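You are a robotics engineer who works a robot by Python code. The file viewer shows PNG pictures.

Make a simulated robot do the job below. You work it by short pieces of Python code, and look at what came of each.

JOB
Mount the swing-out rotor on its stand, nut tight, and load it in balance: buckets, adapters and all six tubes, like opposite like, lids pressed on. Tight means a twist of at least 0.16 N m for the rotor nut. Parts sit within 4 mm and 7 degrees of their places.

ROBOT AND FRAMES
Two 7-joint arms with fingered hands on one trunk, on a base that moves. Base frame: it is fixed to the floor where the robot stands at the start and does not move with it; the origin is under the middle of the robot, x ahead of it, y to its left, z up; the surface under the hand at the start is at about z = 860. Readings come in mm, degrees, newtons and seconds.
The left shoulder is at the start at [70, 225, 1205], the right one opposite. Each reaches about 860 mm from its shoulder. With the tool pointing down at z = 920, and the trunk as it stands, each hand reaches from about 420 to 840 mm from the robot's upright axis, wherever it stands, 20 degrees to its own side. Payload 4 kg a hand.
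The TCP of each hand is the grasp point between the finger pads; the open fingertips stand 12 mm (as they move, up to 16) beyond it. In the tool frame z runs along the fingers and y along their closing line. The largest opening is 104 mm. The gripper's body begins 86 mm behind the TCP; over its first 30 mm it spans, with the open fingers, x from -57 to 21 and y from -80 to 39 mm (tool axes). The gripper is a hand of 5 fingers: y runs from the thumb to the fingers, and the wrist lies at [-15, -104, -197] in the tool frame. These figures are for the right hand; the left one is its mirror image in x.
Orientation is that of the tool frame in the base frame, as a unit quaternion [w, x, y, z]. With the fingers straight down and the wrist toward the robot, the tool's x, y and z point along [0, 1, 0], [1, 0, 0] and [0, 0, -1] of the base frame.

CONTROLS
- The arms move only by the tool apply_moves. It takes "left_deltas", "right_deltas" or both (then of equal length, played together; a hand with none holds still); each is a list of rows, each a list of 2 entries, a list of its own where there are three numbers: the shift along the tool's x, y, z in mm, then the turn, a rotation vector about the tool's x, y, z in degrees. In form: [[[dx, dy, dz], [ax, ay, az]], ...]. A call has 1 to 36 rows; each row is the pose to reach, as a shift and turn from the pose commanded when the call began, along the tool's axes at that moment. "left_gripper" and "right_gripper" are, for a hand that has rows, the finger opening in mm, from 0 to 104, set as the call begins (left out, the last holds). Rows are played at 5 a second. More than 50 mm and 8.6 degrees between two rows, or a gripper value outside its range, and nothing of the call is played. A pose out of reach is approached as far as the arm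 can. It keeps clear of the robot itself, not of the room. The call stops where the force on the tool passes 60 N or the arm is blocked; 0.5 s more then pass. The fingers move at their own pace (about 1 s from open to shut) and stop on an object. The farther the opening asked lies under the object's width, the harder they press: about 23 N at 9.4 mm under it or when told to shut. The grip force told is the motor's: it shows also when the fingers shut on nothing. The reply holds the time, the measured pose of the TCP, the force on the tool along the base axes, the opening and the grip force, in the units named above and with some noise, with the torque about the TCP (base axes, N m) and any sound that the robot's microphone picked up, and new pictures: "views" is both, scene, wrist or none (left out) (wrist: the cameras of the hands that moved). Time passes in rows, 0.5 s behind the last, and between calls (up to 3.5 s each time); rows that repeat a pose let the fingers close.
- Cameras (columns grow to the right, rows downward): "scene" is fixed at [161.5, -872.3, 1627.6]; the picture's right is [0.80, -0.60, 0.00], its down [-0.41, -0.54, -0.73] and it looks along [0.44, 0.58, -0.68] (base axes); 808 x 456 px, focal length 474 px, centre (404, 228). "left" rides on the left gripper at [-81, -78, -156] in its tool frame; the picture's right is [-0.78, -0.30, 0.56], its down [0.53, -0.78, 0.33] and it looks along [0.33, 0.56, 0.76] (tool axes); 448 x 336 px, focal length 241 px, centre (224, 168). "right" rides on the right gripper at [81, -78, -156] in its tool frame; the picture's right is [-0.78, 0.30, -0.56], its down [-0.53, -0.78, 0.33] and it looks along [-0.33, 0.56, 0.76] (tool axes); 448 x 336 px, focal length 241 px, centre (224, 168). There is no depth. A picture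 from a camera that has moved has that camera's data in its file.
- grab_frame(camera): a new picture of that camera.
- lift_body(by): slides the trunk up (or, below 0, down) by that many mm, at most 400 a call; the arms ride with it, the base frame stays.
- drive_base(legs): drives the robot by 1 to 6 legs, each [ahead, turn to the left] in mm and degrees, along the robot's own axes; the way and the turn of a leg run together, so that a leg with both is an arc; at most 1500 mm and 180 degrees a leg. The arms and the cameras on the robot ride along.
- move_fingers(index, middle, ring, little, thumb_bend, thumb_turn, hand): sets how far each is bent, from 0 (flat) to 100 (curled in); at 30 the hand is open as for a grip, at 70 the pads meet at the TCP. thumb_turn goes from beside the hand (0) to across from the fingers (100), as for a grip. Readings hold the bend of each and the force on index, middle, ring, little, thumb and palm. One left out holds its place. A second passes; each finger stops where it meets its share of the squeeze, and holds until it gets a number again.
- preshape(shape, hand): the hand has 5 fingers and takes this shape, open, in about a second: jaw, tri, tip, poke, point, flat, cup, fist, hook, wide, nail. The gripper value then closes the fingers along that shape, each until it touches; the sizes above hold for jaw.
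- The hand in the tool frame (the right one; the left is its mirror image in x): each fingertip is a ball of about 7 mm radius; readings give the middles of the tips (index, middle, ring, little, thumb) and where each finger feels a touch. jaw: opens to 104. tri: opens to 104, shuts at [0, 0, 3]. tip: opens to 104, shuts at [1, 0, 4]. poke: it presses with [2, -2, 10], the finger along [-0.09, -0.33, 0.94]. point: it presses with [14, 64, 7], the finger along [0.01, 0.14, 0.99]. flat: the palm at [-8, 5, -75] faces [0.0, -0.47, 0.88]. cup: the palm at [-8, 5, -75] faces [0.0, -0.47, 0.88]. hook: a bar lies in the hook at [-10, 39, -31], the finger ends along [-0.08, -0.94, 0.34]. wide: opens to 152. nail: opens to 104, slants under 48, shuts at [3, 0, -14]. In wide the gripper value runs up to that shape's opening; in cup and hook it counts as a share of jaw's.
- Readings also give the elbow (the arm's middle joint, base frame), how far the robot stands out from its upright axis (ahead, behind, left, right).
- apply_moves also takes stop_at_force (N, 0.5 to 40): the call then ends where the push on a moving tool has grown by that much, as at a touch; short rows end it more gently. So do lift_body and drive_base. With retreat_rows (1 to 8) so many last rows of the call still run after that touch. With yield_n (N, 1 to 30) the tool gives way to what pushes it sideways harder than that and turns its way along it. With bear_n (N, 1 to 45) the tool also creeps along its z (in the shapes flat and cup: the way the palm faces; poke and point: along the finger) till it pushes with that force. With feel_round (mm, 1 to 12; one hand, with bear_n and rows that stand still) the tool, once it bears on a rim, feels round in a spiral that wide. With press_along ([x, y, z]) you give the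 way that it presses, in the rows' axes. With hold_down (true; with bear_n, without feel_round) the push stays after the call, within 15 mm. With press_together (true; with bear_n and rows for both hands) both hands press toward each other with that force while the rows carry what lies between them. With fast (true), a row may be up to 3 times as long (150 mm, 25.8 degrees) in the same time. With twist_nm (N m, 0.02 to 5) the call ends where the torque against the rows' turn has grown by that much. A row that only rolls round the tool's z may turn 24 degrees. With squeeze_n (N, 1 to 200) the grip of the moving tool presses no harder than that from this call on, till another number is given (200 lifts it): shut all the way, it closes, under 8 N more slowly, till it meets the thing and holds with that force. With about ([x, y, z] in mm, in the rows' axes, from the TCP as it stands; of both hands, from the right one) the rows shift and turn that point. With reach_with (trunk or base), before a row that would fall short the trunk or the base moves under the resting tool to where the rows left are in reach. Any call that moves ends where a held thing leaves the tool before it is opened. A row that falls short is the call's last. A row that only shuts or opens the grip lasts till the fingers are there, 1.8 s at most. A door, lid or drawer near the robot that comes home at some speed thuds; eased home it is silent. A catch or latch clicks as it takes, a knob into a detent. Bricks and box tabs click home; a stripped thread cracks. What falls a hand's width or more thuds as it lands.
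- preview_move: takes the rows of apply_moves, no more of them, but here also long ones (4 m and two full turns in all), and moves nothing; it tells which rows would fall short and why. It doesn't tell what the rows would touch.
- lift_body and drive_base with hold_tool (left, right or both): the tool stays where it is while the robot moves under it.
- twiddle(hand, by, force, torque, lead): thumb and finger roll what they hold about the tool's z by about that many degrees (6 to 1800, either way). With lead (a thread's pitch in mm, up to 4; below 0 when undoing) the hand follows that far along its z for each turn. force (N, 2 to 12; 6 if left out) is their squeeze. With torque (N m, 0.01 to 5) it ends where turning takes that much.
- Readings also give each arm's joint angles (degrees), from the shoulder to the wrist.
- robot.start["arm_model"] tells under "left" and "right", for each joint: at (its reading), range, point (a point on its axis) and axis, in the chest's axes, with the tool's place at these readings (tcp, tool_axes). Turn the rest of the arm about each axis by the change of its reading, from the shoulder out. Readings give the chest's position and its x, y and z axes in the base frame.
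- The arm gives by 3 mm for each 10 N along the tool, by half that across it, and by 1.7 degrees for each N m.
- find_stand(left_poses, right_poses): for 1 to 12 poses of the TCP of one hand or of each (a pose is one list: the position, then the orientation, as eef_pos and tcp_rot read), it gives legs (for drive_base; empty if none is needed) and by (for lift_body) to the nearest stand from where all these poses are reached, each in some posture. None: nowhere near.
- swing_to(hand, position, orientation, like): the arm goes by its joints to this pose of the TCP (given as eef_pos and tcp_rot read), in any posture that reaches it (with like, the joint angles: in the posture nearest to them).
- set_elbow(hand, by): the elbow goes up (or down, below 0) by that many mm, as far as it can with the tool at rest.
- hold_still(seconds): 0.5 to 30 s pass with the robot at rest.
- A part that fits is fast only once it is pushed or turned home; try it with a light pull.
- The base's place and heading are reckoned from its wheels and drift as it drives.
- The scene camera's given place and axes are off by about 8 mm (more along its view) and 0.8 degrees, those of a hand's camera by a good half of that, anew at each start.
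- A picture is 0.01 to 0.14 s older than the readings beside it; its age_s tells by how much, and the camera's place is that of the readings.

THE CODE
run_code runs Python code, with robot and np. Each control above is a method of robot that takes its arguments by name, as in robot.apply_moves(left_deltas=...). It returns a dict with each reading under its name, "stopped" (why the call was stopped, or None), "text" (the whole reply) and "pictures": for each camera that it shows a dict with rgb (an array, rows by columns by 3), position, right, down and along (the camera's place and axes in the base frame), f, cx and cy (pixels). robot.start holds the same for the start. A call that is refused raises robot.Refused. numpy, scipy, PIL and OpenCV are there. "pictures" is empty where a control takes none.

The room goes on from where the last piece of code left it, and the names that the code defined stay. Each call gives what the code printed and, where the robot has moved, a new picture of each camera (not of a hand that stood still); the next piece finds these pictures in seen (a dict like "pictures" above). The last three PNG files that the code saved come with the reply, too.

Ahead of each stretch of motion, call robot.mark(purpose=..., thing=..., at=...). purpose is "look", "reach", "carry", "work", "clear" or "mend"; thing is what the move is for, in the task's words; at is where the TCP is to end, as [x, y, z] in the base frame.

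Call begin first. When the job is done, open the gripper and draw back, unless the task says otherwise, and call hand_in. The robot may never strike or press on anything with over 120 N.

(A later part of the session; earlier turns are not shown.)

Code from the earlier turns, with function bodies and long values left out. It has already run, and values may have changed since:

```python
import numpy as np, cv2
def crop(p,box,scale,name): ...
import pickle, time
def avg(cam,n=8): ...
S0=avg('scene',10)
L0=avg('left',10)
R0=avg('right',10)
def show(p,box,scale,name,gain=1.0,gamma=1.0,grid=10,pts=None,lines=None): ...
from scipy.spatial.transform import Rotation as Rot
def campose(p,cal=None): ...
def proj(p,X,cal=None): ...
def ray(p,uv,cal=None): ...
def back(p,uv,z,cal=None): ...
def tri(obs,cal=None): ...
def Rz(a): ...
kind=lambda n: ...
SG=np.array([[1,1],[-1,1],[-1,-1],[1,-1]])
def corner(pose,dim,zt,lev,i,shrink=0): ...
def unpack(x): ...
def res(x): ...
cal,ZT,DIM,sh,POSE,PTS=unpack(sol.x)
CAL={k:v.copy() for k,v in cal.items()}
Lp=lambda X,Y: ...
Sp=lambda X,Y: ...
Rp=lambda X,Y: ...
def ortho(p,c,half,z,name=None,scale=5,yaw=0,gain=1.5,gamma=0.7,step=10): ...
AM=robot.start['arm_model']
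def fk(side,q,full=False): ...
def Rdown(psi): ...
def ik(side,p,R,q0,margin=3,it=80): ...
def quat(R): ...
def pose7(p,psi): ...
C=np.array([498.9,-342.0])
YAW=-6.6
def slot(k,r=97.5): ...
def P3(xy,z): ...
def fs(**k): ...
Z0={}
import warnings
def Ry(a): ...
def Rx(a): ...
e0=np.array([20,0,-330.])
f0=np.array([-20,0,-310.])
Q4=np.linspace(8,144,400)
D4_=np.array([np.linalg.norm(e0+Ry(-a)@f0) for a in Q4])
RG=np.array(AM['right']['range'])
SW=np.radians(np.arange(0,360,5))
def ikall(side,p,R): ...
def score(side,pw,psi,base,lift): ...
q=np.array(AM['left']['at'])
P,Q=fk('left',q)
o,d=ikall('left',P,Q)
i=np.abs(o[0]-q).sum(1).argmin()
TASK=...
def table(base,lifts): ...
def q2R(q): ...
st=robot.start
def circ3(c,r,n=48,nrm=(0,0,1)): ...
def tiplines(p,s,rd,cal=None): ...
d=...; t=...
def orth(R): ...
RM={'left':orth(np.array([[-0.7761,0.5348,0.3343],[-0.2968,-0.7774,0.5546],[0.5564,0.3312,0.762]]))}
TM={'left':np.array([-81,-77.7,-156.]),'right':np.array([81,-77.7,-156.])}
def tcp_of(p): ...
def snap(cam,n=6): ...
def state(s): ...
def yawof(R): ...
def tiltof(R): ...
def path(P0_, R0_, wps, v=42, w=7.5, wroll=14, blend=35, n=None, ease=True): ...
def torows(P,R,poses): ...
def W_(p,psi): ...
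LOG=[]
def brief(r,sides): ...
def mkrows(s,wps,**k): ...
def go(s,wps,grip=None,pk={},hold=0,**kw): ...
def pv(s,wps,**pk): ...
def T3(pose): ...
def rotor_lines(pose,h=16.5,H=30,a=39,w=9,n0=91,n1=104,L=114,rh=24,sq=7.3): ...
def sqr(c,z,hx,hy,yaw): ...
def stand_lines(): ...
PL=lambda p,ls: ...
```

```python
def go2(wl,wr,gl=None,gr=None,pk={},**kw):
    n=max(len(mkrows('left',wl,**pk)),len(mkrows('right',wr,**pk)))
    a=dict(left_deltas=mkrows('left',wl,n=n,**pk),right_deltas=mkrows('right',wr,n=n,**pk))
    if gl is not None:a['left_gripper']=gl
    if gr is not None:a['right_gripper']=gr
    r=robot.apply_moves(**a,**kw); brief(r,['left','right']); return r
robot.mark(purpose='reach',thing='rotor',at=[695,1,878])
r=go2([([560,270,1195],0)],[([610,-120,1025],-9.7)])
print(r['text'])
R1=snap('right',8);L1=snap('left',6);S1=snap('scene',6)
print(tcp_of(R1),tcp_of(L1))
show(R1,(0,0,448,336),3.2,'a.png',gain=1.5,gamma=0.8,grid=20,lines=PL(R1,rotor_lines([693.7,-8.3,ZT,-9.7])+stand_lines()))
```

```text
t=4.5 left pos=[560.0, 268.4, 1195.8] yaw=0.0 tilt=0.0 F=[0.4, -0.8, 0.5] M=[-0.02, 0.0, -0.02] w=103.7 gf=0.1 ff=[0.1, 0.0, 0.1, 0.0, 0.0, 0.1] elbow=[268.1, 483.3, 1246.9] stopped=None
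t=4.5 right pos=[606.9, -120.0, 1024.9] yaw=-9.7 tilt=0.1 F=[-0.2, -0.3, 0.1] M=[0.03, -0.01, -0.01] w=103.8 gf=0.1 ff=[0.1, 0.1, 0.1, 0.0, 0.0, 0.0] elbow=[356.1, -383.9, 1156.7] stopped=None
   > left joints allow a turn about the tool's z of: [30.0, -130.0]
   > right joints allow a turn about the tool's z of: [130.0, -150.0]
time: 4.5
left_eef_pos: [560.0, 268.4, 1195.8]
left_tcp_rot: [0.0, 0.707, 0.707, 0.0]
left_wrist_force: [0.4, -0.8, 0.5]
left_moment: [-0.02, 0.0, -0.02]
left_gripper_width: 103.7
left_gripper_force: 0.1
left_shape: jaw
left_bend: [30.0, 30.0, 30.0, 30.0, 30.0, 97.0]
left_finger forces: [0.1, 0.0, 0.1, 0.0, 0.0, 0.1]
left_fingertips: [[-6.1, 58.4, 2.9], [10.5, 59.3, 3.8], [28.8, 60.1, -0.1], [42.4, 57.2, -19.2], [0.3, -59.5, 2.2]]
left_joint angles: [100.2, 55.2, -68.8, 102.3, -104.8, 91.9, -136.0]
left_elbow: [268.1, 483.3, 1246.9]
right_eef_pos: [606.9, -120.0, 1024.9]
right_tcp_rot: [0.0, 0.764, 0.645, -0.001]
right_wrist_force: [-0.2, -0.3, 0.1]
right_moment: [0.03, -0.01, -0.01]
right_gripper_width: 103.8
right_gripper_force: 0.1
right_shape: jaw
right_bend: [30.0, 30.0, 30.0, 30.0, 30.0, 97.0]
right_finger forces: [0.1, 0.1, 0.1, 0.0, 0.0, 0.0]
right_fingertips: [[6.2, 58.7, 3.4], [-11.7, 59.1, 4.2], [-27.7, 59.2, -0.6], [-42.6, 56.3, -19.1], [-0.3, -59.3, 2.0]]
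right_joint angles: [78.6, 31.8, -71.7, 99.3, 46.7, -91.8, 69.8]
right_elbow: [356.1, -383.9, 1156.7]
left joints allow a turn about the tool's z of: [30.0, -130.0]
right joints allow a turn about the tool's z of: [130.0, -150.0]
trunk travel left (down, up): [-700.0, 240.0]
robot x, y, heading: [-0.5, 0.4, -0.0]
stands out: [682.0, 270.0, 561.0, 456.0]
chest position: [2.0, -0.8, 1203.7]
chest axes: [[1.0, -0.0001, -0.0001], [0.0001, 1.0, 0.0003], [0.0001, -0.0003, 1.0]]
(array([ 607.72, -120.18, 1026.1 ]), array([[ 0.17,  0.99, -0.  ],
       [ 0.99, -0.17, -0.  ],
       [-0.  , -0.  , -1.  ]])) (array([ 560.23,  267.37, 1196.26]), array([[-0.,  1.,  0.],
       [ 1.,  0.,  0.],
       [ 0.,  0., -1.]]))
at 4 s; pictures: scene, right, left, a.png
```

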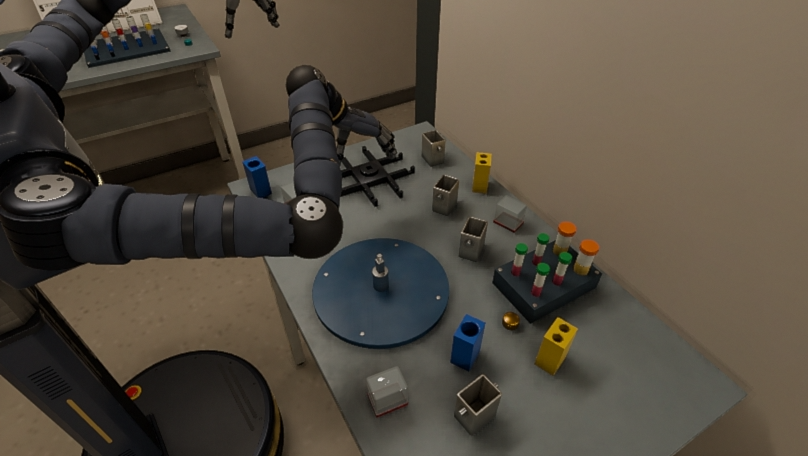

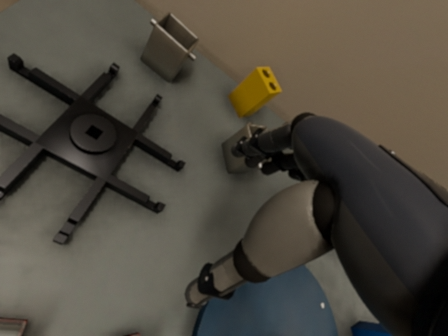

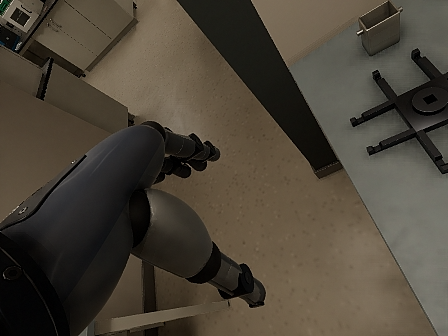

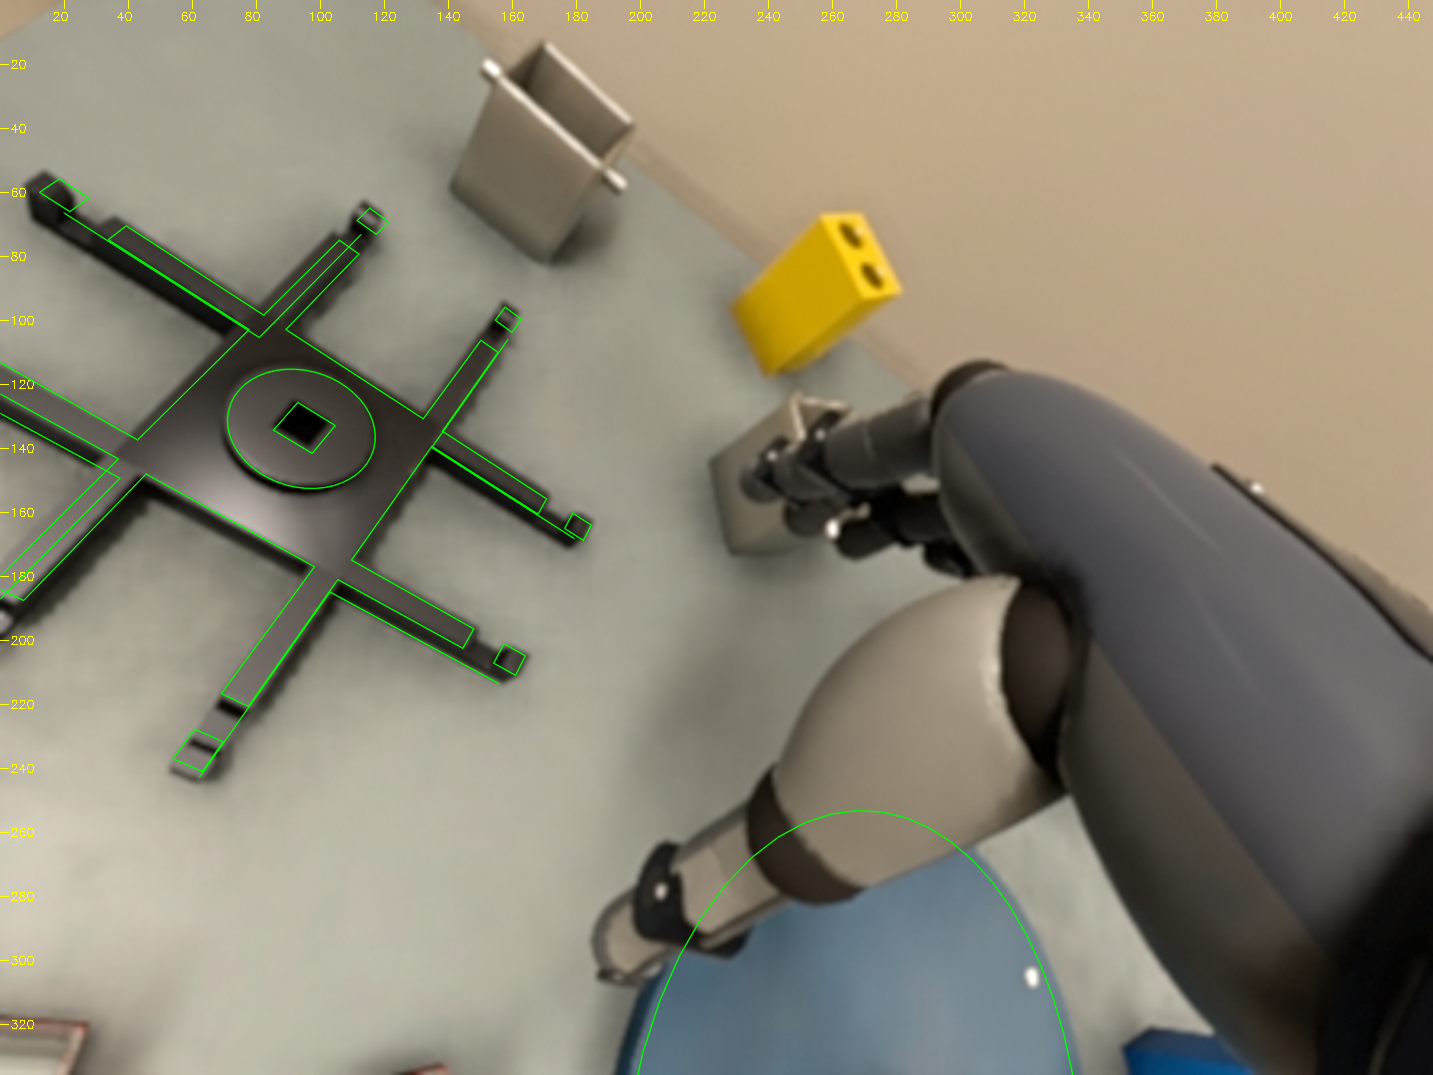

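```python
print(state('right')[0],state('left')[0])
from scipy.ndimage import map_coordinates, gaussian_filter
# ---------- primitives ----------
class Mdl:
    def __init__(s,t,R): s.t=np.array(t,float);s.R=R;s.X=[];s.T=[];s.sol=[];s.tag=[]
    def seg(s,a,b,n,tag='',m=0.12):
        a=np.array(a,float);b=np.array(b,float);u=np.linspace(m,1-m,n)[:,None] if n>1 else np.array([[0.5]])
        s.X.append(a+(b-a)*u);s.T.append(np.tile((b-a)/np.linalg.norm(b-a),(n,1)));s.tag+=[tag]*n
    def circ(s,c,r,n,tag=''):
        a=np.linspace(0,2*np.pi,n,endpoint=False);s.X.append(np.array(c)+r*np.stack([np.cos(a),np.sin(a),0*a],1));s.T.append(np.stack([-np.sin(a),np.cos(a),0*a],1));s.tag+=[tag]*n
    def sil(s,c,r,z0,z1,cam,n,tag=''):
        v=(s.R.T@(cam-s.t))[:2]-np.array(c[:2]);d=np.linalg.norm(v);a0=np.arctan2(v[1],v[0]);da=np.arccos(min(1,r/d))
        for a in (a0+da,a0-da):
            x,y=c[0]+r*np.cos(a),c[1]+r*np.sin(a); s.seg((x,y,z0),(x,y,z1),n,tag)
    def rect(s,hx,hy,z,n,tag='',m=0.12):
        P=[(hx,hy,z),(-hx,hy,z),(-hx,-hy,z),(hx,-hy,z)]
        for i in range(4): s.seg(P[i],P[(i+1)%4],n,tag,m)
    def vert(s,hx,hy,z0,z1,n,tag=''):
        for x,y in SG: s.seg((x*hx,y*hy,z0),(x*hx,y*hy,z1),n,tag)
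    def box(s,lo,hi,Rk=None):
        lo=np.array(lo,float);hi=np.array(hi,float);Rk=np.eye(3) if Rk is None else Rk
        s.sol.append(('b',s.t+s.R@Rk@((lo+hi)/2),s.R@Rk,np.abs(hi-lo)/2))
    def cyl(s,c,r,z0,z1): s.sol.append(('c',s.t+s.R@np.array([c[0],c[1],(z0+z1)/2]),s.R,np.array([r,r,(z1-z0)/2])))
    def out(s): return np.concatenate(s.X)@s.R.T+s.t,np.concatenate(s.T)@s.R.T
def hidden(X,cam,sols,eps=0.25):
    h=np.zeros(len(X),bool)
    for ty,c,R,hf in sols:
        o=(X-c)@R;d=(cam-X)@R;hf=hf-eps
        if hf.min()<=0: continue
        d=np.where(np.abs(d)<1e-9,1e-9,d)
        t1=(-hf-o)/d;t2=(hf-o)/d;lo=np.minimum(t1,t2);hi=np.maximum(t1,t2)
        if ty=='b': a=lo.max(1);b=hi.min(1)
        else:
            A=(d[:,:2]**2).sum(1);B=(o[:,:2]*d[:,:2]).sum(1);Cc=(o[:,:2]**2).sum(1)-hf[0]**2;D=B*B-A*Cc
            sq=np.sqrt(np.maximum(D,0));a=np.where(D>0,np.maximum((-B-sq)/A,lo[:,2]),2);b=np.minimum((-B+sq)/A,hi[:,2])
        h|=(np.maximum(a,0)<np.minimum(b,1))
    return h
def m_rotor(t,R,d,cam):
    h,H,a,w,n0,L,rh,sq,hp=d; m=Mdl(t,R)
    for k in range(4):
        Rk=Rz(90*k)
        for z in (0,h):
            m.seg(Rk@[a,-(a-w),z],Rk@[a,a-w,z],8,'pl')
            for sg in (1,-1):
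                for y in (a,a-w):
                    m.seg(Rk@[a,sg*y,z],Rk@[L-4 if z==0 else n0-4,sg*y,z],8,'arm')
        for sg in (1,-1):
            m.seg(Rk@[L,sg*a,0],Rk@[L,sg*(a-w),0],2,'end',0.35); m.seg(Rk@[L,sg*a,hp],Rk@[L,sg*(a-w),hp],2,'end',0.35)
            m.seg(Rk@[n0,sg*a,h],Rk@[n0,sg*(a-w),h],2,'n0',0.35)
            m.box([a-1,sg*a,0],[n0,sg*(a-w),h],Rk); m.box([n0-1,sg*a,0],[L,sg*(a-w),6],Rk); m.box([L-7,sg*a,0],[L,sg*(a-w),hp],Rk)
    m.box([-a,-a,0],[a,a,h]); m.cyl((0,0),rh,h-1,H); m.circ((0,0,H),rh,28,'hub'); m.circ((0,0,h),rh,28,'hub'); m.rect(sq,sq,H,3,'sq',0.25)
    return m
def m_stand(t,R,d,cam):
    rd,hd,rs,hs,ht,rt=d; m=Mdl(t,R)
    m.circ((0,0,hd),rd,120,'disc'); m.cyl((0,0),rd,0,hd); m.cyl((0,0),rs,hd,hs); m.circ((0,0,hs),rs,20,'sh'); m.sil((0,0),rs,hd+8,hs,cam,5,'shs')
    m.box([-6.5,-6.5,hs-1],[6.5,6.5,hs+30]); m.cyl((0,0),rt,hs,ht); m.circ((0,0,ht),rt,8,'stud')
    return m
def m_adapter(t,R,d,cam,holes=2):
    lx,ly,h,r2,s2,r1=d; m=Mdl(t,R)
    m.rect(lx/2,ly/2,h,8,'top'); m.rect(lx/2,ly/2,0,6,'bot'); m.vert(lx/2,ly/2,0,h,10,'v'); m.box([-lx/2,-ly/2,0],[lx/2,ly/2,h])
    if holes==2:
        for sg in (1,-1): m.circ((sg*s2/2,0,h),r2,14,'hole')
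    else: m.circ((0,0,h),r1,24,'hole')
    return m
m_yellow=lambda t,R,d,cam:m_adapter(t,R,d,cam,2)
m_blue=lambda t,R,d,cam:m_adapter(t,R,d,cam,1)
def m_bucket(t,R,d,cam):
    lx,ly,h,wt,zp,lp,rp,sb=d; m=Mdl(t,R)
    m.rect(lx/2-wt/2,ly/2-wt/2,h,8,'ridge'); m.rect(lx/2-sb,ly/2-sb,0,6,'bot',0.2)
    v=R.T@(cam-t); ang=[np.arctan2(np.cross(-v[:2],np.array([x*lx/2,y*ly/2])-v[:2]),-v[:2]@(np.array([x*lx/2,y*ly/2])-v[:2])) for x,y in SG]
    for i in (np.argmin(ang),np.argmax(ang)):
        x,y=SG[i]; m.seg((x*(lx/2-sb),y*(ly/2-sb),0),(x*(lx/2-sb),y*(ly/2-sb),h),10,'v')
    m.box([-lx/2+sb,-ly/2+sb,0],[lx/2-sb,ly/2-sb,h])
    return m
def handmask(p,extra=0):
    if 'mask' in p: return p['mask']
    H,Wd=p['rgb'].shape[:2]; m=np.zeros((H,Wd),np.uint8)
    if p['cam']!='scene':
        polys=[[(288,116),(305,109),(335,115),(385,143),(448,195),(448,336),(366,336),(330,255),(315,200),(289,150)]]
        if p.get('w',104)>100:
            polys+=[[(227,146),(240,136),(290,119),(320,190),(288,182),(262,178),(243,168),(229,157)],[(182,290),(205,259),(230,250),(248,205),(280,182),(320,176),(338,252),(270,284),(235,302),(200,312),(184,308)]]
        for q in polys:
            q=np.array(q,float)
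            if p['cam']=='left': q[:,0]=448-q[:,0]
            cv2.fillPoly(m,[q.astype(np.int32)],1)
    for q in p.get('polys',[]): cv2.fillPoly(m,[np.array(q,np.int32)],1)
    m=cv2.dilate(m,np.ones((5,5),np.uint8))
    return m>0
def lin(p):
    if 'lin' not in p:
        a=(p['rgbf'] if 'rgbf' in p else p['rgb'].astype(float))/255
        p['lin']=gaussian_filter(a**GAM[p['cam']],(0.5,0.5,0))
    return p['lin']
GAM={'scene':2.0,'right':2.0,'left':1.6}
def measure(p,X,T,tags,vis,rng,cal=None,thr=0.10):
    uv=proj(p,X,cal);tv=proj(p,X+T*0.5,cal)-uv;ln=np.linalg.norm(tv,axis=1);tv/=ln[:,None];nv=np.stack([-tv[:,1],tv[:,0]],1)
    H,Wd=p['rgb'].shape[:2];t,R=campose(p,cal)
    ok=vis&((X-t)@R[:,2]>20)&(uv[:,0]>3)&(uv[:,0]<Wd-3)&(uv[:,1]>3)&(uv[:,1]<H-3)
    mk=handmask(p); ok[ok]&=~mk[uv[ok,1].astype(int),uv[ok,0].astype(int)]
    idx=np.where(ok)[0]
    if len(idx)==0: return idx,np.zeros((0,2)),np.zeros((0,2)),np.zeros(0)
    s=np.arange(-rng-1.5,rng+1.51,0.125);A=lin(p)
    Pn=uv[idx,None,None,:]+s[None,:,None,None]*nv[idx,None,None,:]+np.array([-1,0,1.])[None,None,:,None]*tv[idx,None,None,:]
    pr=np.stack([map_coordinates(A[...,c],[Pn[...,1]-0.5,Pn[...,0]-0.5],order=3,mode='nearest').mean(-1) for c in range(3)],-1)
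    g=np.linalg.norm(pr[:,8:]-pr[:,:-8],axis=-1); sg=s[4:-4]
    lum=pr.sum(-1); rid=(lum[:,10:-10]-0.5*(lum[:,20:]+lum[:,:-20]))/1.7; sr=s[10:-10]
    out=[]
    for k,i in enumerate(idx):
        gg,ss=(rid[k],sr) if tags[i]=='ridge' else (g[k],sg)
        pk=np.where((gg[1:-1]>gg[:-2])&(gg[1:-1]>=gg[2:])&(np.abs(ss[1:-1])<=rng))[0]+1
        if len(pk)==0: continue
        lev=np.array([np.linalg.norm(pr[k,np.argmin(np.abs(s-ss[j]))]) for j in pk])+0.004
        rel=gg[pk]/lev
        j=np.argmax(np.minimum(rel,0.5)*np.exp(-0.5*(ss[pk]/(0.7*rng))**2))
        if rel[j]<thr: continue
        out.append((i,uv[i]+ss[pk[j]]*nv[i],nv[i],min(1,rel[j]/0.3)))
    if not out: return np.zeros(0,int),np.zeros((0,2)),np.zeros((0,2)),np.zeros(0)
    return tuple(np.array(z) for z in zip(*out))
PAR={'cal_scene':CAL['scene'].copy(),'cal_left':CAL['left'].copy(),'cal_right':CAL['right'].copy(),'zt':np.array([ZT]),
 'd_rotor':np.array([16.5,30,39,9,92,115,24,7,19.]),'d_stand':np.array([136,10,16,57.4,103.6,5]),
 'd_adapter':np.array([51.4,37.3,86.8,8.7,25.3,15]),'d_bucket':np.array([56,42.2,72.7,2,60,39,3,0.5]),
 'rotor':np.array([693.7,-8.3,-9.7]),'stand':np.array([*C,YAW])}
for n in POSE: PAR[n]=POSE[n].copy()
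MF={'B':(m_bucket,'d_bucket'),'Y':(m_yellow,'d_adapter'),'U':(m_blue,'d_adapter'),'r':(m_rotor,'d_rotor'),'s':(m_stand,'d_stand')}
def objpose(name,P,p):
    x=P[name]
    if len(x)==3: return np.array([x[0],x[1],P['zt'][0]]),Rz(x[2])
    t,R=T3(x)
    if '@' in name:   # held: pose in the hand's upright frame (x along the closing line, z up)
        Pt,Rt=p['tcp'] if 'tcp' in p else tcp_of(p); Ru=Rt@Rdown(0).T
        return Pt+Ru@t,Ru@R
    return t,R
def calof(P): return {k:P['cal_'+k] for k in ('scene','left','right')}
def build(name,P,p):
    f,dk=MF[name[0]]; t,R=objpose(name,P,p); return f(t,R,P[dk],campose(p,calof(P))[0])
def screws(P):
    t,R=objpose('stand',P,None); a=P['screw']
    return np.array([t+R@[sx*a[0],sy*a[0],a[1]] for sx,sy in [(1,1),(1,-1),(-1,-1),(-1,1)]])
PAR['screw']=np.array([85.5,12.9])
def fit(views,free,rngs=(3,2,1.5),prior={},extra=None,sig=0.35,verbose=True,P=None):
    # views: list of (pic,[names to fit],[names that only hide]); free: name or (name,[idx])
    P=PAR if P is None else P
    fr=[(f,list(range(len(P[f])))) if isinstance(f,str) else f for f in free]
    P00={k:v.copy() for k,v in P.items()}
    def put(x):
        Q=dict(P);o=0
        for k,ix in fr:
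            Q[k]=Q[k].copy();Q[k][ix]=x[o:o+len(ix)];o+=len(ix)
        return Q
    for rng in rngs:
        M=[]
        for v in views:
            p,ns=v[0],v[1]; oc=v[2] if len(v)>2 else []
            ms={n:build(n.split(':')[0],P,p) for n in list(ns)+list(oc)}; sols=sum([m.sol for m in ms.values()],[]); cam=campose(p,calof(P))[0]
            for n in ns:
                X,T=ms[n].out(); vis=~hidden(X,cam,sols)
                if ':' in n: vis&=np.isin(ms[n].tag,n.split(':')[1].split(','))
                i,m,nv,w=measure(p,X,T,ms[n].tag,vis,rng,calof(P))
                if len(i): M.append((p,n.split(':')[0],i,m,nv,w))
        from scipy.sparse import lil_matrix
        def blocks(Q,only=None):
            out=[]
            for p,n,i,m,nv,w in M:
                dep={n,MF[n[0]][1],'cal_'+p['cam'],'zt',p.get('drift')}
                out.append(None if (only and only not in dep) else ((proj(p,build(n,Q,p).out()[0][i],calof(Q))-m)*nv).sum(1)*w/sig)
            r=[np.zeros(0)]
            for k,(mu,sd) in prior.items(): r.append((Q[k]-(P00[k] if mu is None else mu))/sd)
            if extra: r.append(np.asarray(extra(Q)))
            return out,np.concatenate(r)
        x=np.concatenate([P[k][ix] for k,ix in fr]); keys=[k for k,ix in fr for _ in ix]
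        for it in range(3):
            b0,e0_=blocks(put(x)); r0=np.concatenate(b0+[e0_]); J=np.zeros((len(r0),len(x)))
            for j in range(len(x)):
                y=x.copy();y[j]+=0.01;b,e=blocks(put(y),keys[j])
                J[:,j]=(np.concatenate([b0[k] if b[k] is None else b[k] for k in range(len(b))]+[e])-r0)/0.01
            ne=len(r0)-len(e0_); dx=np.zeros(len(x))
            for _ in range(8):
                rr=r0+J@dx; w=np.ones(len(r0)); w[:ne]=1/(1+(rr[:ne]/(1.0+0.4*rng))**2)
                Hs=J.T@(J*w[:,None])+1e-3*np.eye(len(x)); dx=-np.linalg.solve(Hs,J.T@(w*r0))
            x=x+dx
            if np.abs(dx).max()<0.3: break
        P.update(put(x))
    sd=np.sqrt(np.diag(np.linalg.inv(Hs)));o=0
    CAL.update(calof(P))
    b0,_=blocks(P)
    if verbose:
        for k,ix in fr: print(k,P[k],'+-',sd[o:o+len(ix)]);o+=len(ix)
        print(' '.join(f"{p['cam'][0]}:{n}:{len(i)}:{np.median(np.abs(b))*sig:.2f}" for (p,n,i,m,nv,w),b in zip(M,b0)))
    global LASTM; LASTM=M
    return P
def overlay(p,ns,name,box=None,scale=None,oc=[],gain=1.6,gamma=0.75,meas=True,pad=15):
    ms=[build(n,PAR,p) for n in list(ns)+list(oc)];sols=sum([m.sol for m in ms],[]);cam=campose(p)[0];ls=[];al=[]
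    for m in ms[:len(ns)]:
        X,T=m.out();v=~hidden(X,cam,sols)
        for x,t in zip(X[v],T[v]): ls.append(proj(p,np.array([x-t*1.2,x+t*1.2])))
    H,Wd=p['rgb'].shape[:2]
    if box is None:
        a=np.concatenate(ls);box=(max(0,int(a[:,0].min())-pad),max(0,int(a[:,1].min())-pad),min(Wd,int(a[:,0].max())+pad),min(H,int(a[:,1].max())+pad))
    scale=scale or min(10,1100/(box[2]-box[0]),1000/(box[3]-box[1]))
    show(p,box,scale,name,gain=gain,gamma=gamma,lines=ls,grid=10 if scale>4 else 20)
def blob(p,uv,r=4):
    A=lin(p).sum(-1)
    for _ in range(3):
        x0,y0=int(uv[0])-r-3,int(uv[1])-r-3
        a=A[max(y0,0):y0+2*r+7,max(x0,0):x0+2*r+7];yy,xx=np.mgrid[:a.shape[0],:a.shape[1]];xx=xx+max(x0,0)+.5;yy=yy+max(y0,0)+.5
        d=np.hypot(xx-uv[0],yy-uv[1]);bg=np.median(a[(d>r)&(d<r+2.5)]);w=np.clip(a-bg,0,None)*(d<=r);w=np.clip(w,0,0.6*w.max());w[w<0.25*w.max()]=0
        uv=np.array([(w*xx).sum(),(w*yy).sum()])/w.sum()
    return uv
SCR=[(p,i,blob(p,proj(p,screws(PAR)[i]))) for p in (S0,R0) for i in range(4)]+[(R1,1,blob(R1,(322.5,305)))]
print([(i,u,proj(p,screws(PAR)[i])) for p,i,u in SCR])
S0['polys']=[[(220,100),(330,148),(360,190),(356,203),(325,185),(285,175),(280,225),(262,225),(262,168),(220,160)]]
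S1['polys']=[[(285,60),(350,100),(400,135),(400,160),(345,160),(345,255),(0,300),(0,185),(285,190)]]
R0['polys']=[[(205,285),(240,285),(240,310),(205,310)]]
def exS(Q):
    sc=screws(Q); return np.concatenate([(proj(p,sc[i],calof(Q))-u)/0.12 for p,i,u in SCR])
VIEWS=[(S0,['rotor','stand','B1','B2','B3','B4','Y1','Y2','U1']),(S1,['U2']),(L0,['rotor','B1','B2','Y1']),(R0,['rotor','stand','B2','B3','Y1','U1']),(R1,['rotor','stand:disc','B1','Y1']),(L1,['rotor','B1'])]
CP={'cal_scene':(np.zeros(6),np.array([5,5,8,.5,.5,.5])),'cal_left':(np.zeros(6),np.array([3,3,4,.3,.3,.3])),'cal_right':(np.zeros(6),np.array([3,3,4,.3,.3,.3])),'zt':(860,4)}
t=time.time()
fit(VIEWS,['cal_scene','cal_left','cal_right','zt','d_rotor','d_stand','d_adapter',('d_bucket',[0,1,2,7]),'screw','rotor','stand','B1','B2','B3','B4','Y1','Y2','U1','U2'],prior=CP,extra=exS,rngs=(2.5,1.8,1.2))
print(time.time()-t)
overlay(R1,['rotor','B1','Y1'],'a.png');overlay(L1,['rotor','B1'],'b.png');overlay(S0,['rotor','stand','B1','B2','B3','B4','Y1','Y2','U1'],'c.png')
```

```text
[ 607.72 -120.18 1026.1 ] [ 560.23  267.37 1196.26]
[(0, array([396.43, 245.3 ]), array([396.59, 245.16])), (1, array([438.11, 297.71]), array([438.48, 297.59])), (2, array([362.21, 333.88]), array([362.16, 333.93])), (3, array([326.04, 274.45]), array([325.88, 274.31])), (0, array([141.57, 124.4 ]), array([141.6 , 124.35])), (1, array([203.3 , 174.07]), array([202.97, 173.71])), (2, array([164.12, 239.35]), array([163.88, 239.22])), (3, array([ 82.57, 185.01]), array([ 83.04, 185.08])), (1, array([322.74, 305.4 ]), array([321.56, 304.94]))]
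cal_scene [10.25 -7.82 15.07 -0.27  0.05  0.05] +- [1.22 1.74 1.72 0.03 0.04 0.03]
cal_left [ -3.8  -16.29  11.01   0.29  -0.07   0.33] +- [1.51 1.3  1.85 0.06 0.07 0.03]
cal_right [ -0.03 -13.13  17.68   0.05   0.1    0.41] +- [1.52 1.28 1.72 0.03 0.03 0.02]
zt [860.57] +- [1.98]
d_rotor [ 19.73  31.63  39.74   9.84  91.52 115.34  23.71   7.37  20.04] +- [0.11 0.15 0.03 0.05 0.11 0.1  0.05 0.08 0.25]
d_stand [138.77  13.38  15.64  58.92 103.39   3.83] +- [0.09 0.23 0.12 0.41 0.46 0.21]
d_adapter [51.28 37.08 86.77  8.33 25.1  15.05] +- [0.13 0.11 0.15 0.08 0.22 0.13]
d_bucket [57.04 42.91 73.94  2.   60.   39.    3.    0.46] +- [0.13 0.13 0.13 0.07]
screw [84.89 13.85] +- [0.07 0.24]
rotor [713.05  -9.02  -9.28] +- [1.18 1.17 0.03]
stand [ 517.88 -339.49   -6.9 ] +- [1.13 1.19 0.05]
B1 [897.46 -46.82  77.26] +- [1.15 1.15 0.27]
B2 [ 792.17 -219.5    24.65] +- [1.14 1.16 0.29]
B3 [ 741.5  -370.24   29.31] +- [1.13 1.12 0.36]
B4 [ 488.02 -650.75  181.08] +- [1.1  1.13 0.4 ]
Y1 [ 917.52 -213.17   43.25] +- [1.12 1.13 0.22]
Y2 [ 667.79 -657.36   13.22] +- [1.09 1.09 0.25]
U1 [ 550.76 -559.1   203.22] +- [1.1  1.12 0.27]
U2 [458.33 109.02  90.58] +- [1.27 1.3  0.43]
s:rotor:239:0.09 s:stand:154:0.07 s:B1:63:0.17 s:B2:60:0.18 s:B3:60:0.12 s:B4:60:0.10 s:Y1:102:0.17 s:Y2:102:0.16 s:U1:94:0.18 s:U2:79:0.08 l:rotor:328:0.08 l:B1:62:0.18 l:B2:63:0.07 l:Y1:101:0.14 r:rotor:189:0.17 r:stand:150:0.19 r:B2:54:0.07 r:B3:57:0.17 r:Y1:91:0.17 r:U1:23:0.08 r:rotor:292:0.08 r:stand:19:0.06 r:B1:51:0.07 r:Y1:101:0.17 l:rotor:216:0.09 l:B1:60:0.19
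3.580312728881836
at 4 s; pictures: a.png, b.png, c.png
```

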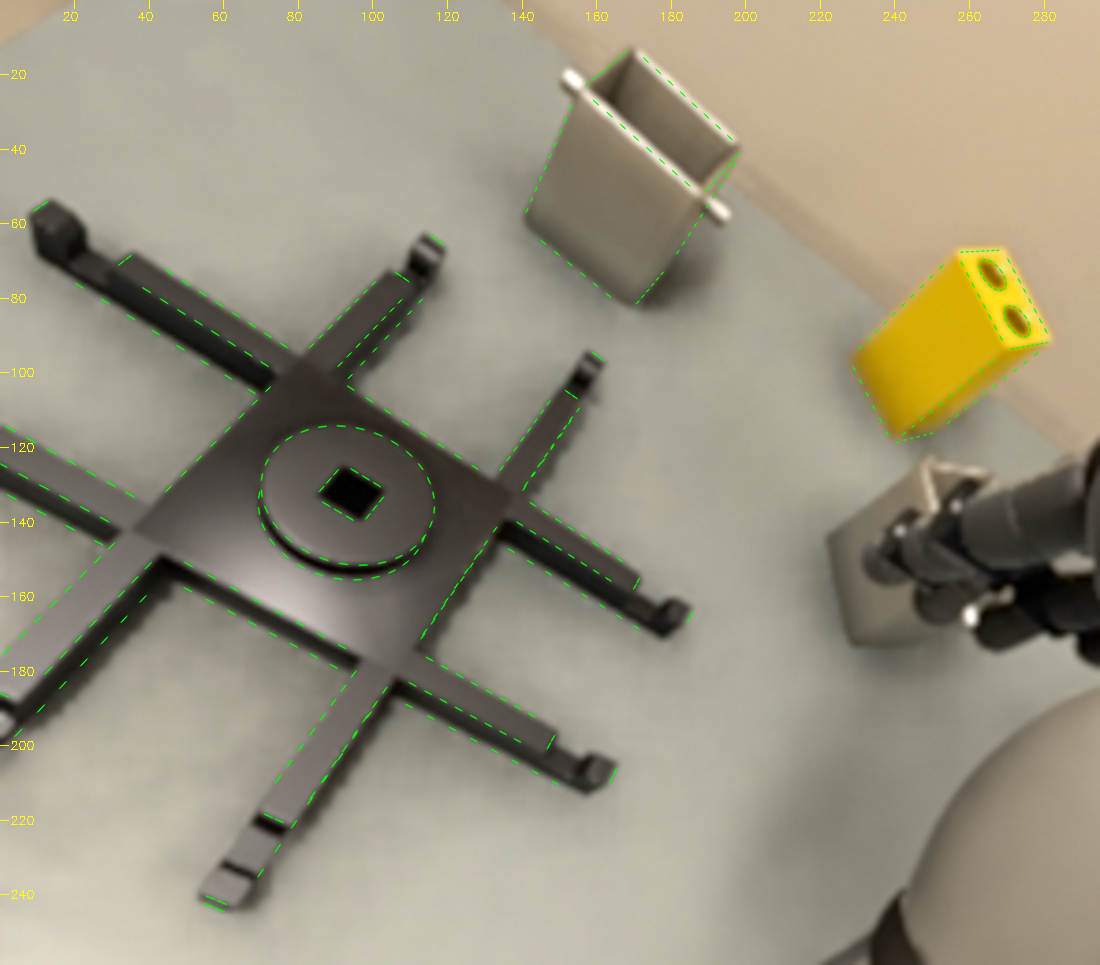

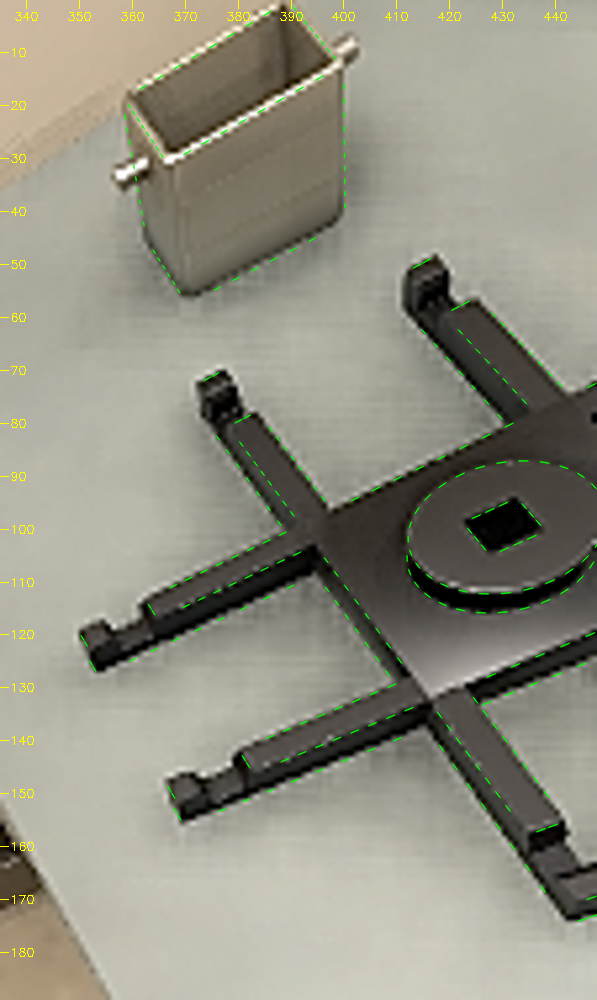

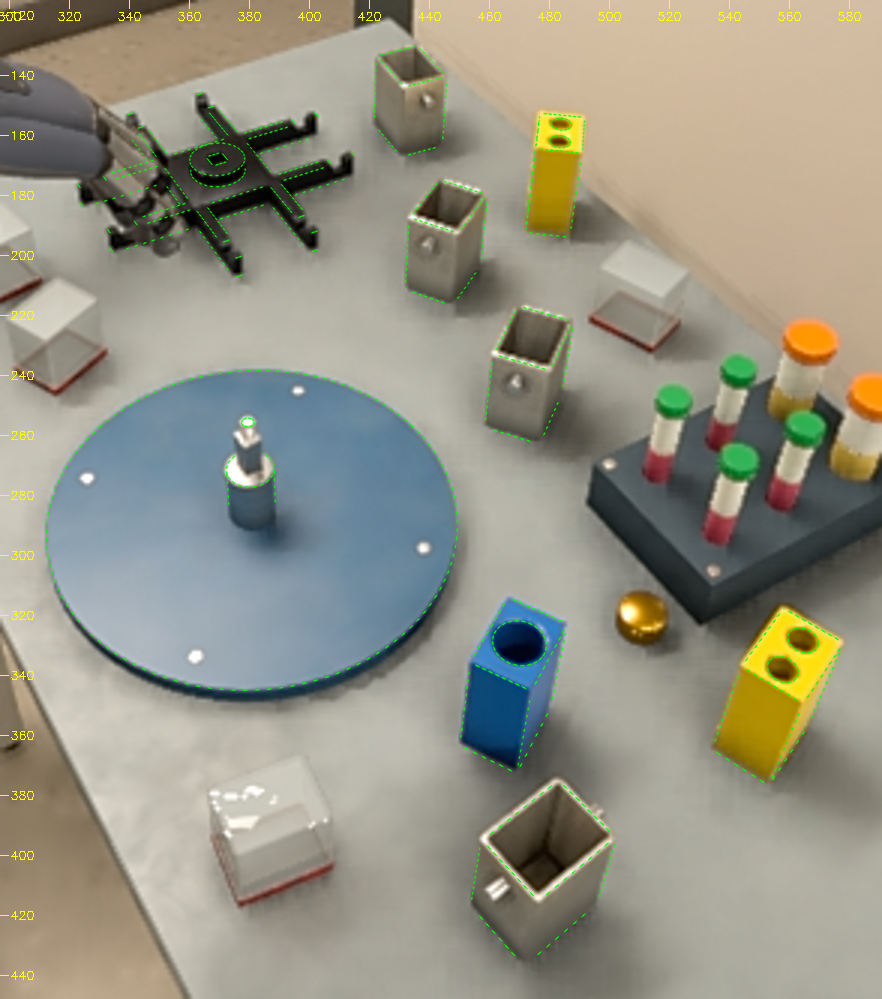

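```python
g=robot.grab_frame(camera='right'); print({k:v for k,v in g.items() if k!='pictures'}, g['pictures']['right']['age_s'])
r=robot.hold_still(seconds=0.5); brief(r,['left','right']); print(r['chest position'],r['robot x, y, heading'],r['right_joint angles'])
print(state('right')[0],state('left')[0])
R1b=snap('right',8)
def shift(a,b,box):
    x0,y0,x1,y1=box
    A=a['rgbf'][y0:y1,x0:x1].mean(-1).astype(np.float32);B=b['rgbf'][y0:y1,x0:x1].mean(-1).astype(np.float32)
    w=np.eye(2,3,dtype=np.float32); cc,w=cv2.findTransformECC(A,B,w,cv2.MOTION_TRANSLATION); return w[:,2]
print(shift(R1,R1b,(0,40,190,250)))
```

```text
{'stopped': None, 'text': 'taken', 'taken': ''} 0.049
t=5.0 left pos=[560.2, 268.9, 1195.8] yaw=0.0 tilt=0.0 F=[0.1, 0.0, -0.6] M=[0.05, 0.03, 0.01] w=103.7 gf=0.1 ff=[0.0, 0.0, 0.0, 0.1, 0.0, 0.0] elbow=[268.1, 483.3, 1246.9] stopped=None
t=5.0 right pos=[606.8, -120.0, 1025.1] yaw=-9.7 tilt=0.1 F=[0.2, -0.8, 0.3] M=[0.0, 0.01, 0.03] w=103.8 gf=0.1 ff=[0.1, 0.0, 0.0, 0.0, 0.1, 0.0] elbow=[356.1, -383.9, 1156.7] stopped=None
[2.1, -0.6, 1203.7] [-0.5, 0.4, -0.0] [78.6, 31.9, -71.6, 99.4, 46.7, -91.8, 69.8]
[ 607.63 -120.13 1026.19] [ 560.41  267.85 1196.19]
[-0.01  0.26]
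at 5 s; pictures: scene
```

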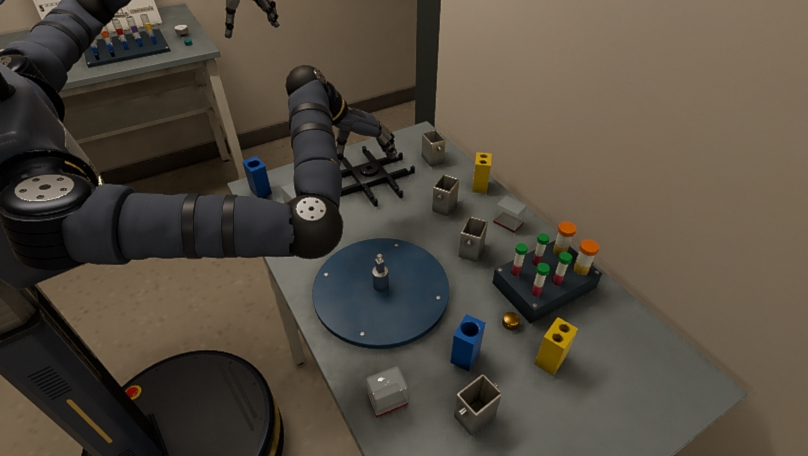

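```python
def nomtcp(p):
    if '_R' not in p:
        p['_R']=orth(np.array([p['right'],p['down'],p['along']]).T)
    if '_tcp' not in p:
        s=p['cam'];R=p['_R']@RM[s].T; p['_tcp']=(np.array(p['position'])-R@TM[s],R)
    return p['_tcp']
def tcp_of(p,cal=None):
    P,R=nomtcp(p); d=(cal or CAL).get(p.get('drift'))
    if d is None: return P,R
    return P+d[:3],Rot.from_rotvec(np.radians(d[3:6])).as_matrix()@R
def campose(p,cal=None):
    c=(cal or CAL)[p['cam']]
    if p['cam']=='scene':
        if '_R' not in p: p['_R']=orth(np.array([p['right'],p['down'],p['along']]).T)
        t,R=np.array(p['position']),p['_R']
    else:
        P,Q=tcp_of(p,cal); t=P+Q@TM[p['cam']];R=Q@RM[p['cam']]
    return t+R@c[:3], R@Rot.from_rotvec(np.radians(c[3:6])).as_matrix()
def calof(P):
    c={k:P['cal_'+k] for k in ('scene','left','right')}; c.update({k:v for k,v in P.items() if k.startswith('e_')}); return c
def objpose(name,P,p):
    x=P[name]
    if len(x)==3: return np.array([x[0],x[1],P['zt'][0]]),Rz(x[2])
    t,R=T3(x)
    if '@' in name:
        Pt,Rt=tcp_of(p,calof(P)); Ru=Rt@Rdown(0).T
        return Pt+Ru@t,Ru@R
    return t,R
PICS={}
def reg(p,name):
    PICS[name]=p; p['name']=name
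    if p['cam']!='scene': p['drift']='e_'+name; PAR['e_'+name]=np.zeros(6); CAL['e_'+name]=PAR['e_'+name]
    return p
for n,p in dict(L0=L0,R0=R0,L1=L1,R1=R1,S0=S0,S1=S1).items(): reg(p,n)
EP=np.array([.7,.7,.7,.08,.08,.08])
def eprior(views): return {v[0]['drift']:(np.zeros(6),EP) for v in views if 'drift' in v[0]}
PAR.update({'cal_'+k:v.copy() for k,v in cal.items()}); PAR['zt']=np.array([ZT]); PAR['rotor']=np.array([693.7,-8.3,-9.4]);PAR['stand']=np.array([*C,-6.8])
for n in POSE: PAR[n]=POSE[n].copy()
PAR['U2'][2]=90.6
PAR['d_rotor']=np.array([19,31,39.5,9.8,91.5,115,23.7,7.3,20]);PAR['d_stand']=np.array([138,13,15.6,58,103.5,4.5])
CAL.update(calof(PAR))
VIEWS=[(S0,['rotor','stand','B1','B2','B3','B4','Y1','Y2','U1']),(S1,['U2']),(L0,['rotor','B1','B2','Y1']),(R0,['rotor','stand','B2','B3','Y1','U1']),(R1,['rotor','stand:disc','B1','Y1']),(L1,['rotor','B1'])]
ep=eprior(VIEWS)
fit(VIEWS,['cal_scene','cal_left','cal_right','zt','d_rotor','d_stand','d_adapter',('d_bucket',[0,1,2,7]),'screw','rotor','stand','B1','B2','B3','B4','Y1','Y2','U1','U2']+list(ep),prior={**CP,**ep},extra=exS,rngs=(2.5,1.8,1.2),sig=0.5)
overlay(R1,['rotor','B1','Y1'],'a.png')
show(R1,(0,45,60,95),20,'b.png',gain=2.2,gamma=0.6)
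show(L1,(340,100,400,165),16,'c.png',gain=2,gamma=0.6)
```

```text
cal_scene [ 1.9  -3.95 -0.21 -0.4  -0.23 -0.2 ] +- [2.49 2.06 2.9  0.04 0.09 0.09]
cal_left [-1.69 -1.53 -2.17  0.08  0.04 -0.  ] +- [2.09 2.07 2.29 0.12 0.11 0.12]
cal_right [-2.33  2.35  5.52  0.26  0.12  0.1 ] +- [1.99 1.99 2.18 0.09 0.08 0.1 ]
zt [861.76] +- [2.16]
d_rotor [ 19.75  31.69  39.96   9.92  92.03 115.96  23.83   7.4   19.95] +- [0.17 0.22 0.1  0.07 0.26 0.3  0.09 0.11 0.36]
d_stand [139.4   14.1   15.71  59.92 104.67   3.77] +- [0.34 0.35 0.17 0.59 0.69 0.29]
d_adapter [51.5  37.32 87.71  8.45 25.22 15.1 ] +- [0.22 0.17 0.3  0.11 0.3  0.18]
d_bucket [57.4  43.16 74.53  2.   60.   39.    3.    0.51] +- [0.22 0.2  0.25 0.09]
screw [85.24 14.64] +- [0.21 0.35]
rotor [694.24  -8.28  -8.9 ] +- [2.15 2.05 0.12]
stand [ 500.16 -341.51   -6.54] +- [2.06 1.95 0.12]
B1 [879.6  -45.04  77.85] +- [2.25 2.11 0.39]
B2 [ 775.41 -219.37   25.14] +- [2.11 1.99 0.41]
B3 [ 725.61 -370.79   29.58] +- [2.1  1.97 0.51]
B4 [ 472.81 -654.39  181.28] +- [2.17 2.14 0.56]
Y1 [ 901.02 -212.13   43.6 ] +- [2.2  2.06 0.32]
Y2 [ 653.6  -660.05   13.57] +- [2.19 2.13 0.36]
U1 [ 535.14 -561.89  203.55] +- [2.11 2.05 0.39]
U2 [437.3  108.43  90.9 ] +- [2.26 2.28 0.62]
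e_L0 [ 0.36 -0.32  0.42 -0.04 -0.05  0.03] +- [0.57 0.58 0.6  0.07 0.07 0.06]
e_R0 [-0.07  0.4   0.05 -0.02 -0.05  0.04] +- [0.62 0.62 0.56 0.06 0.06 0.06]
e_R1 [-0.05 -0.43 -0.29  0.02  0.02 -0.04] +- [0.62 0.62 0.56 0.06 0.06 0.06]
e_L1 [-0.31  0.33 -0.29  0.03  0.05 -0.03] +- [0.58 0.6  0.61 0.07 0.07 0.06]
s:rotor:239:0.08 s:stand:154:0.12 s:B1:63:0.18 s:B2:60:0.16 s:B3:60:0.12 s:B4:60:0.09 s:Y1:102:0.17 s:Y2:102:0.17 s:U1:94:0.18 s:U2:79:0.07 l:rotor:329:0.07 l:B1:62:0.08 l:B2:62:0.10 l:Y1:101:0.18 r:rotor:189:0.16 r:stand:150:0.17 r:B2:55:0.08 r:B3:57:0.16 r:Y1:91:0.08 r:U1:23:0.15 r:rotor:293:0.08 r:stand:19:0.05 r:B1:51:0.07 r:Y1:101:0.09 l:rotor:215:0.08 l:B1:60:0.11
at 5 s; pictures: a.png, b.png, c.png
```

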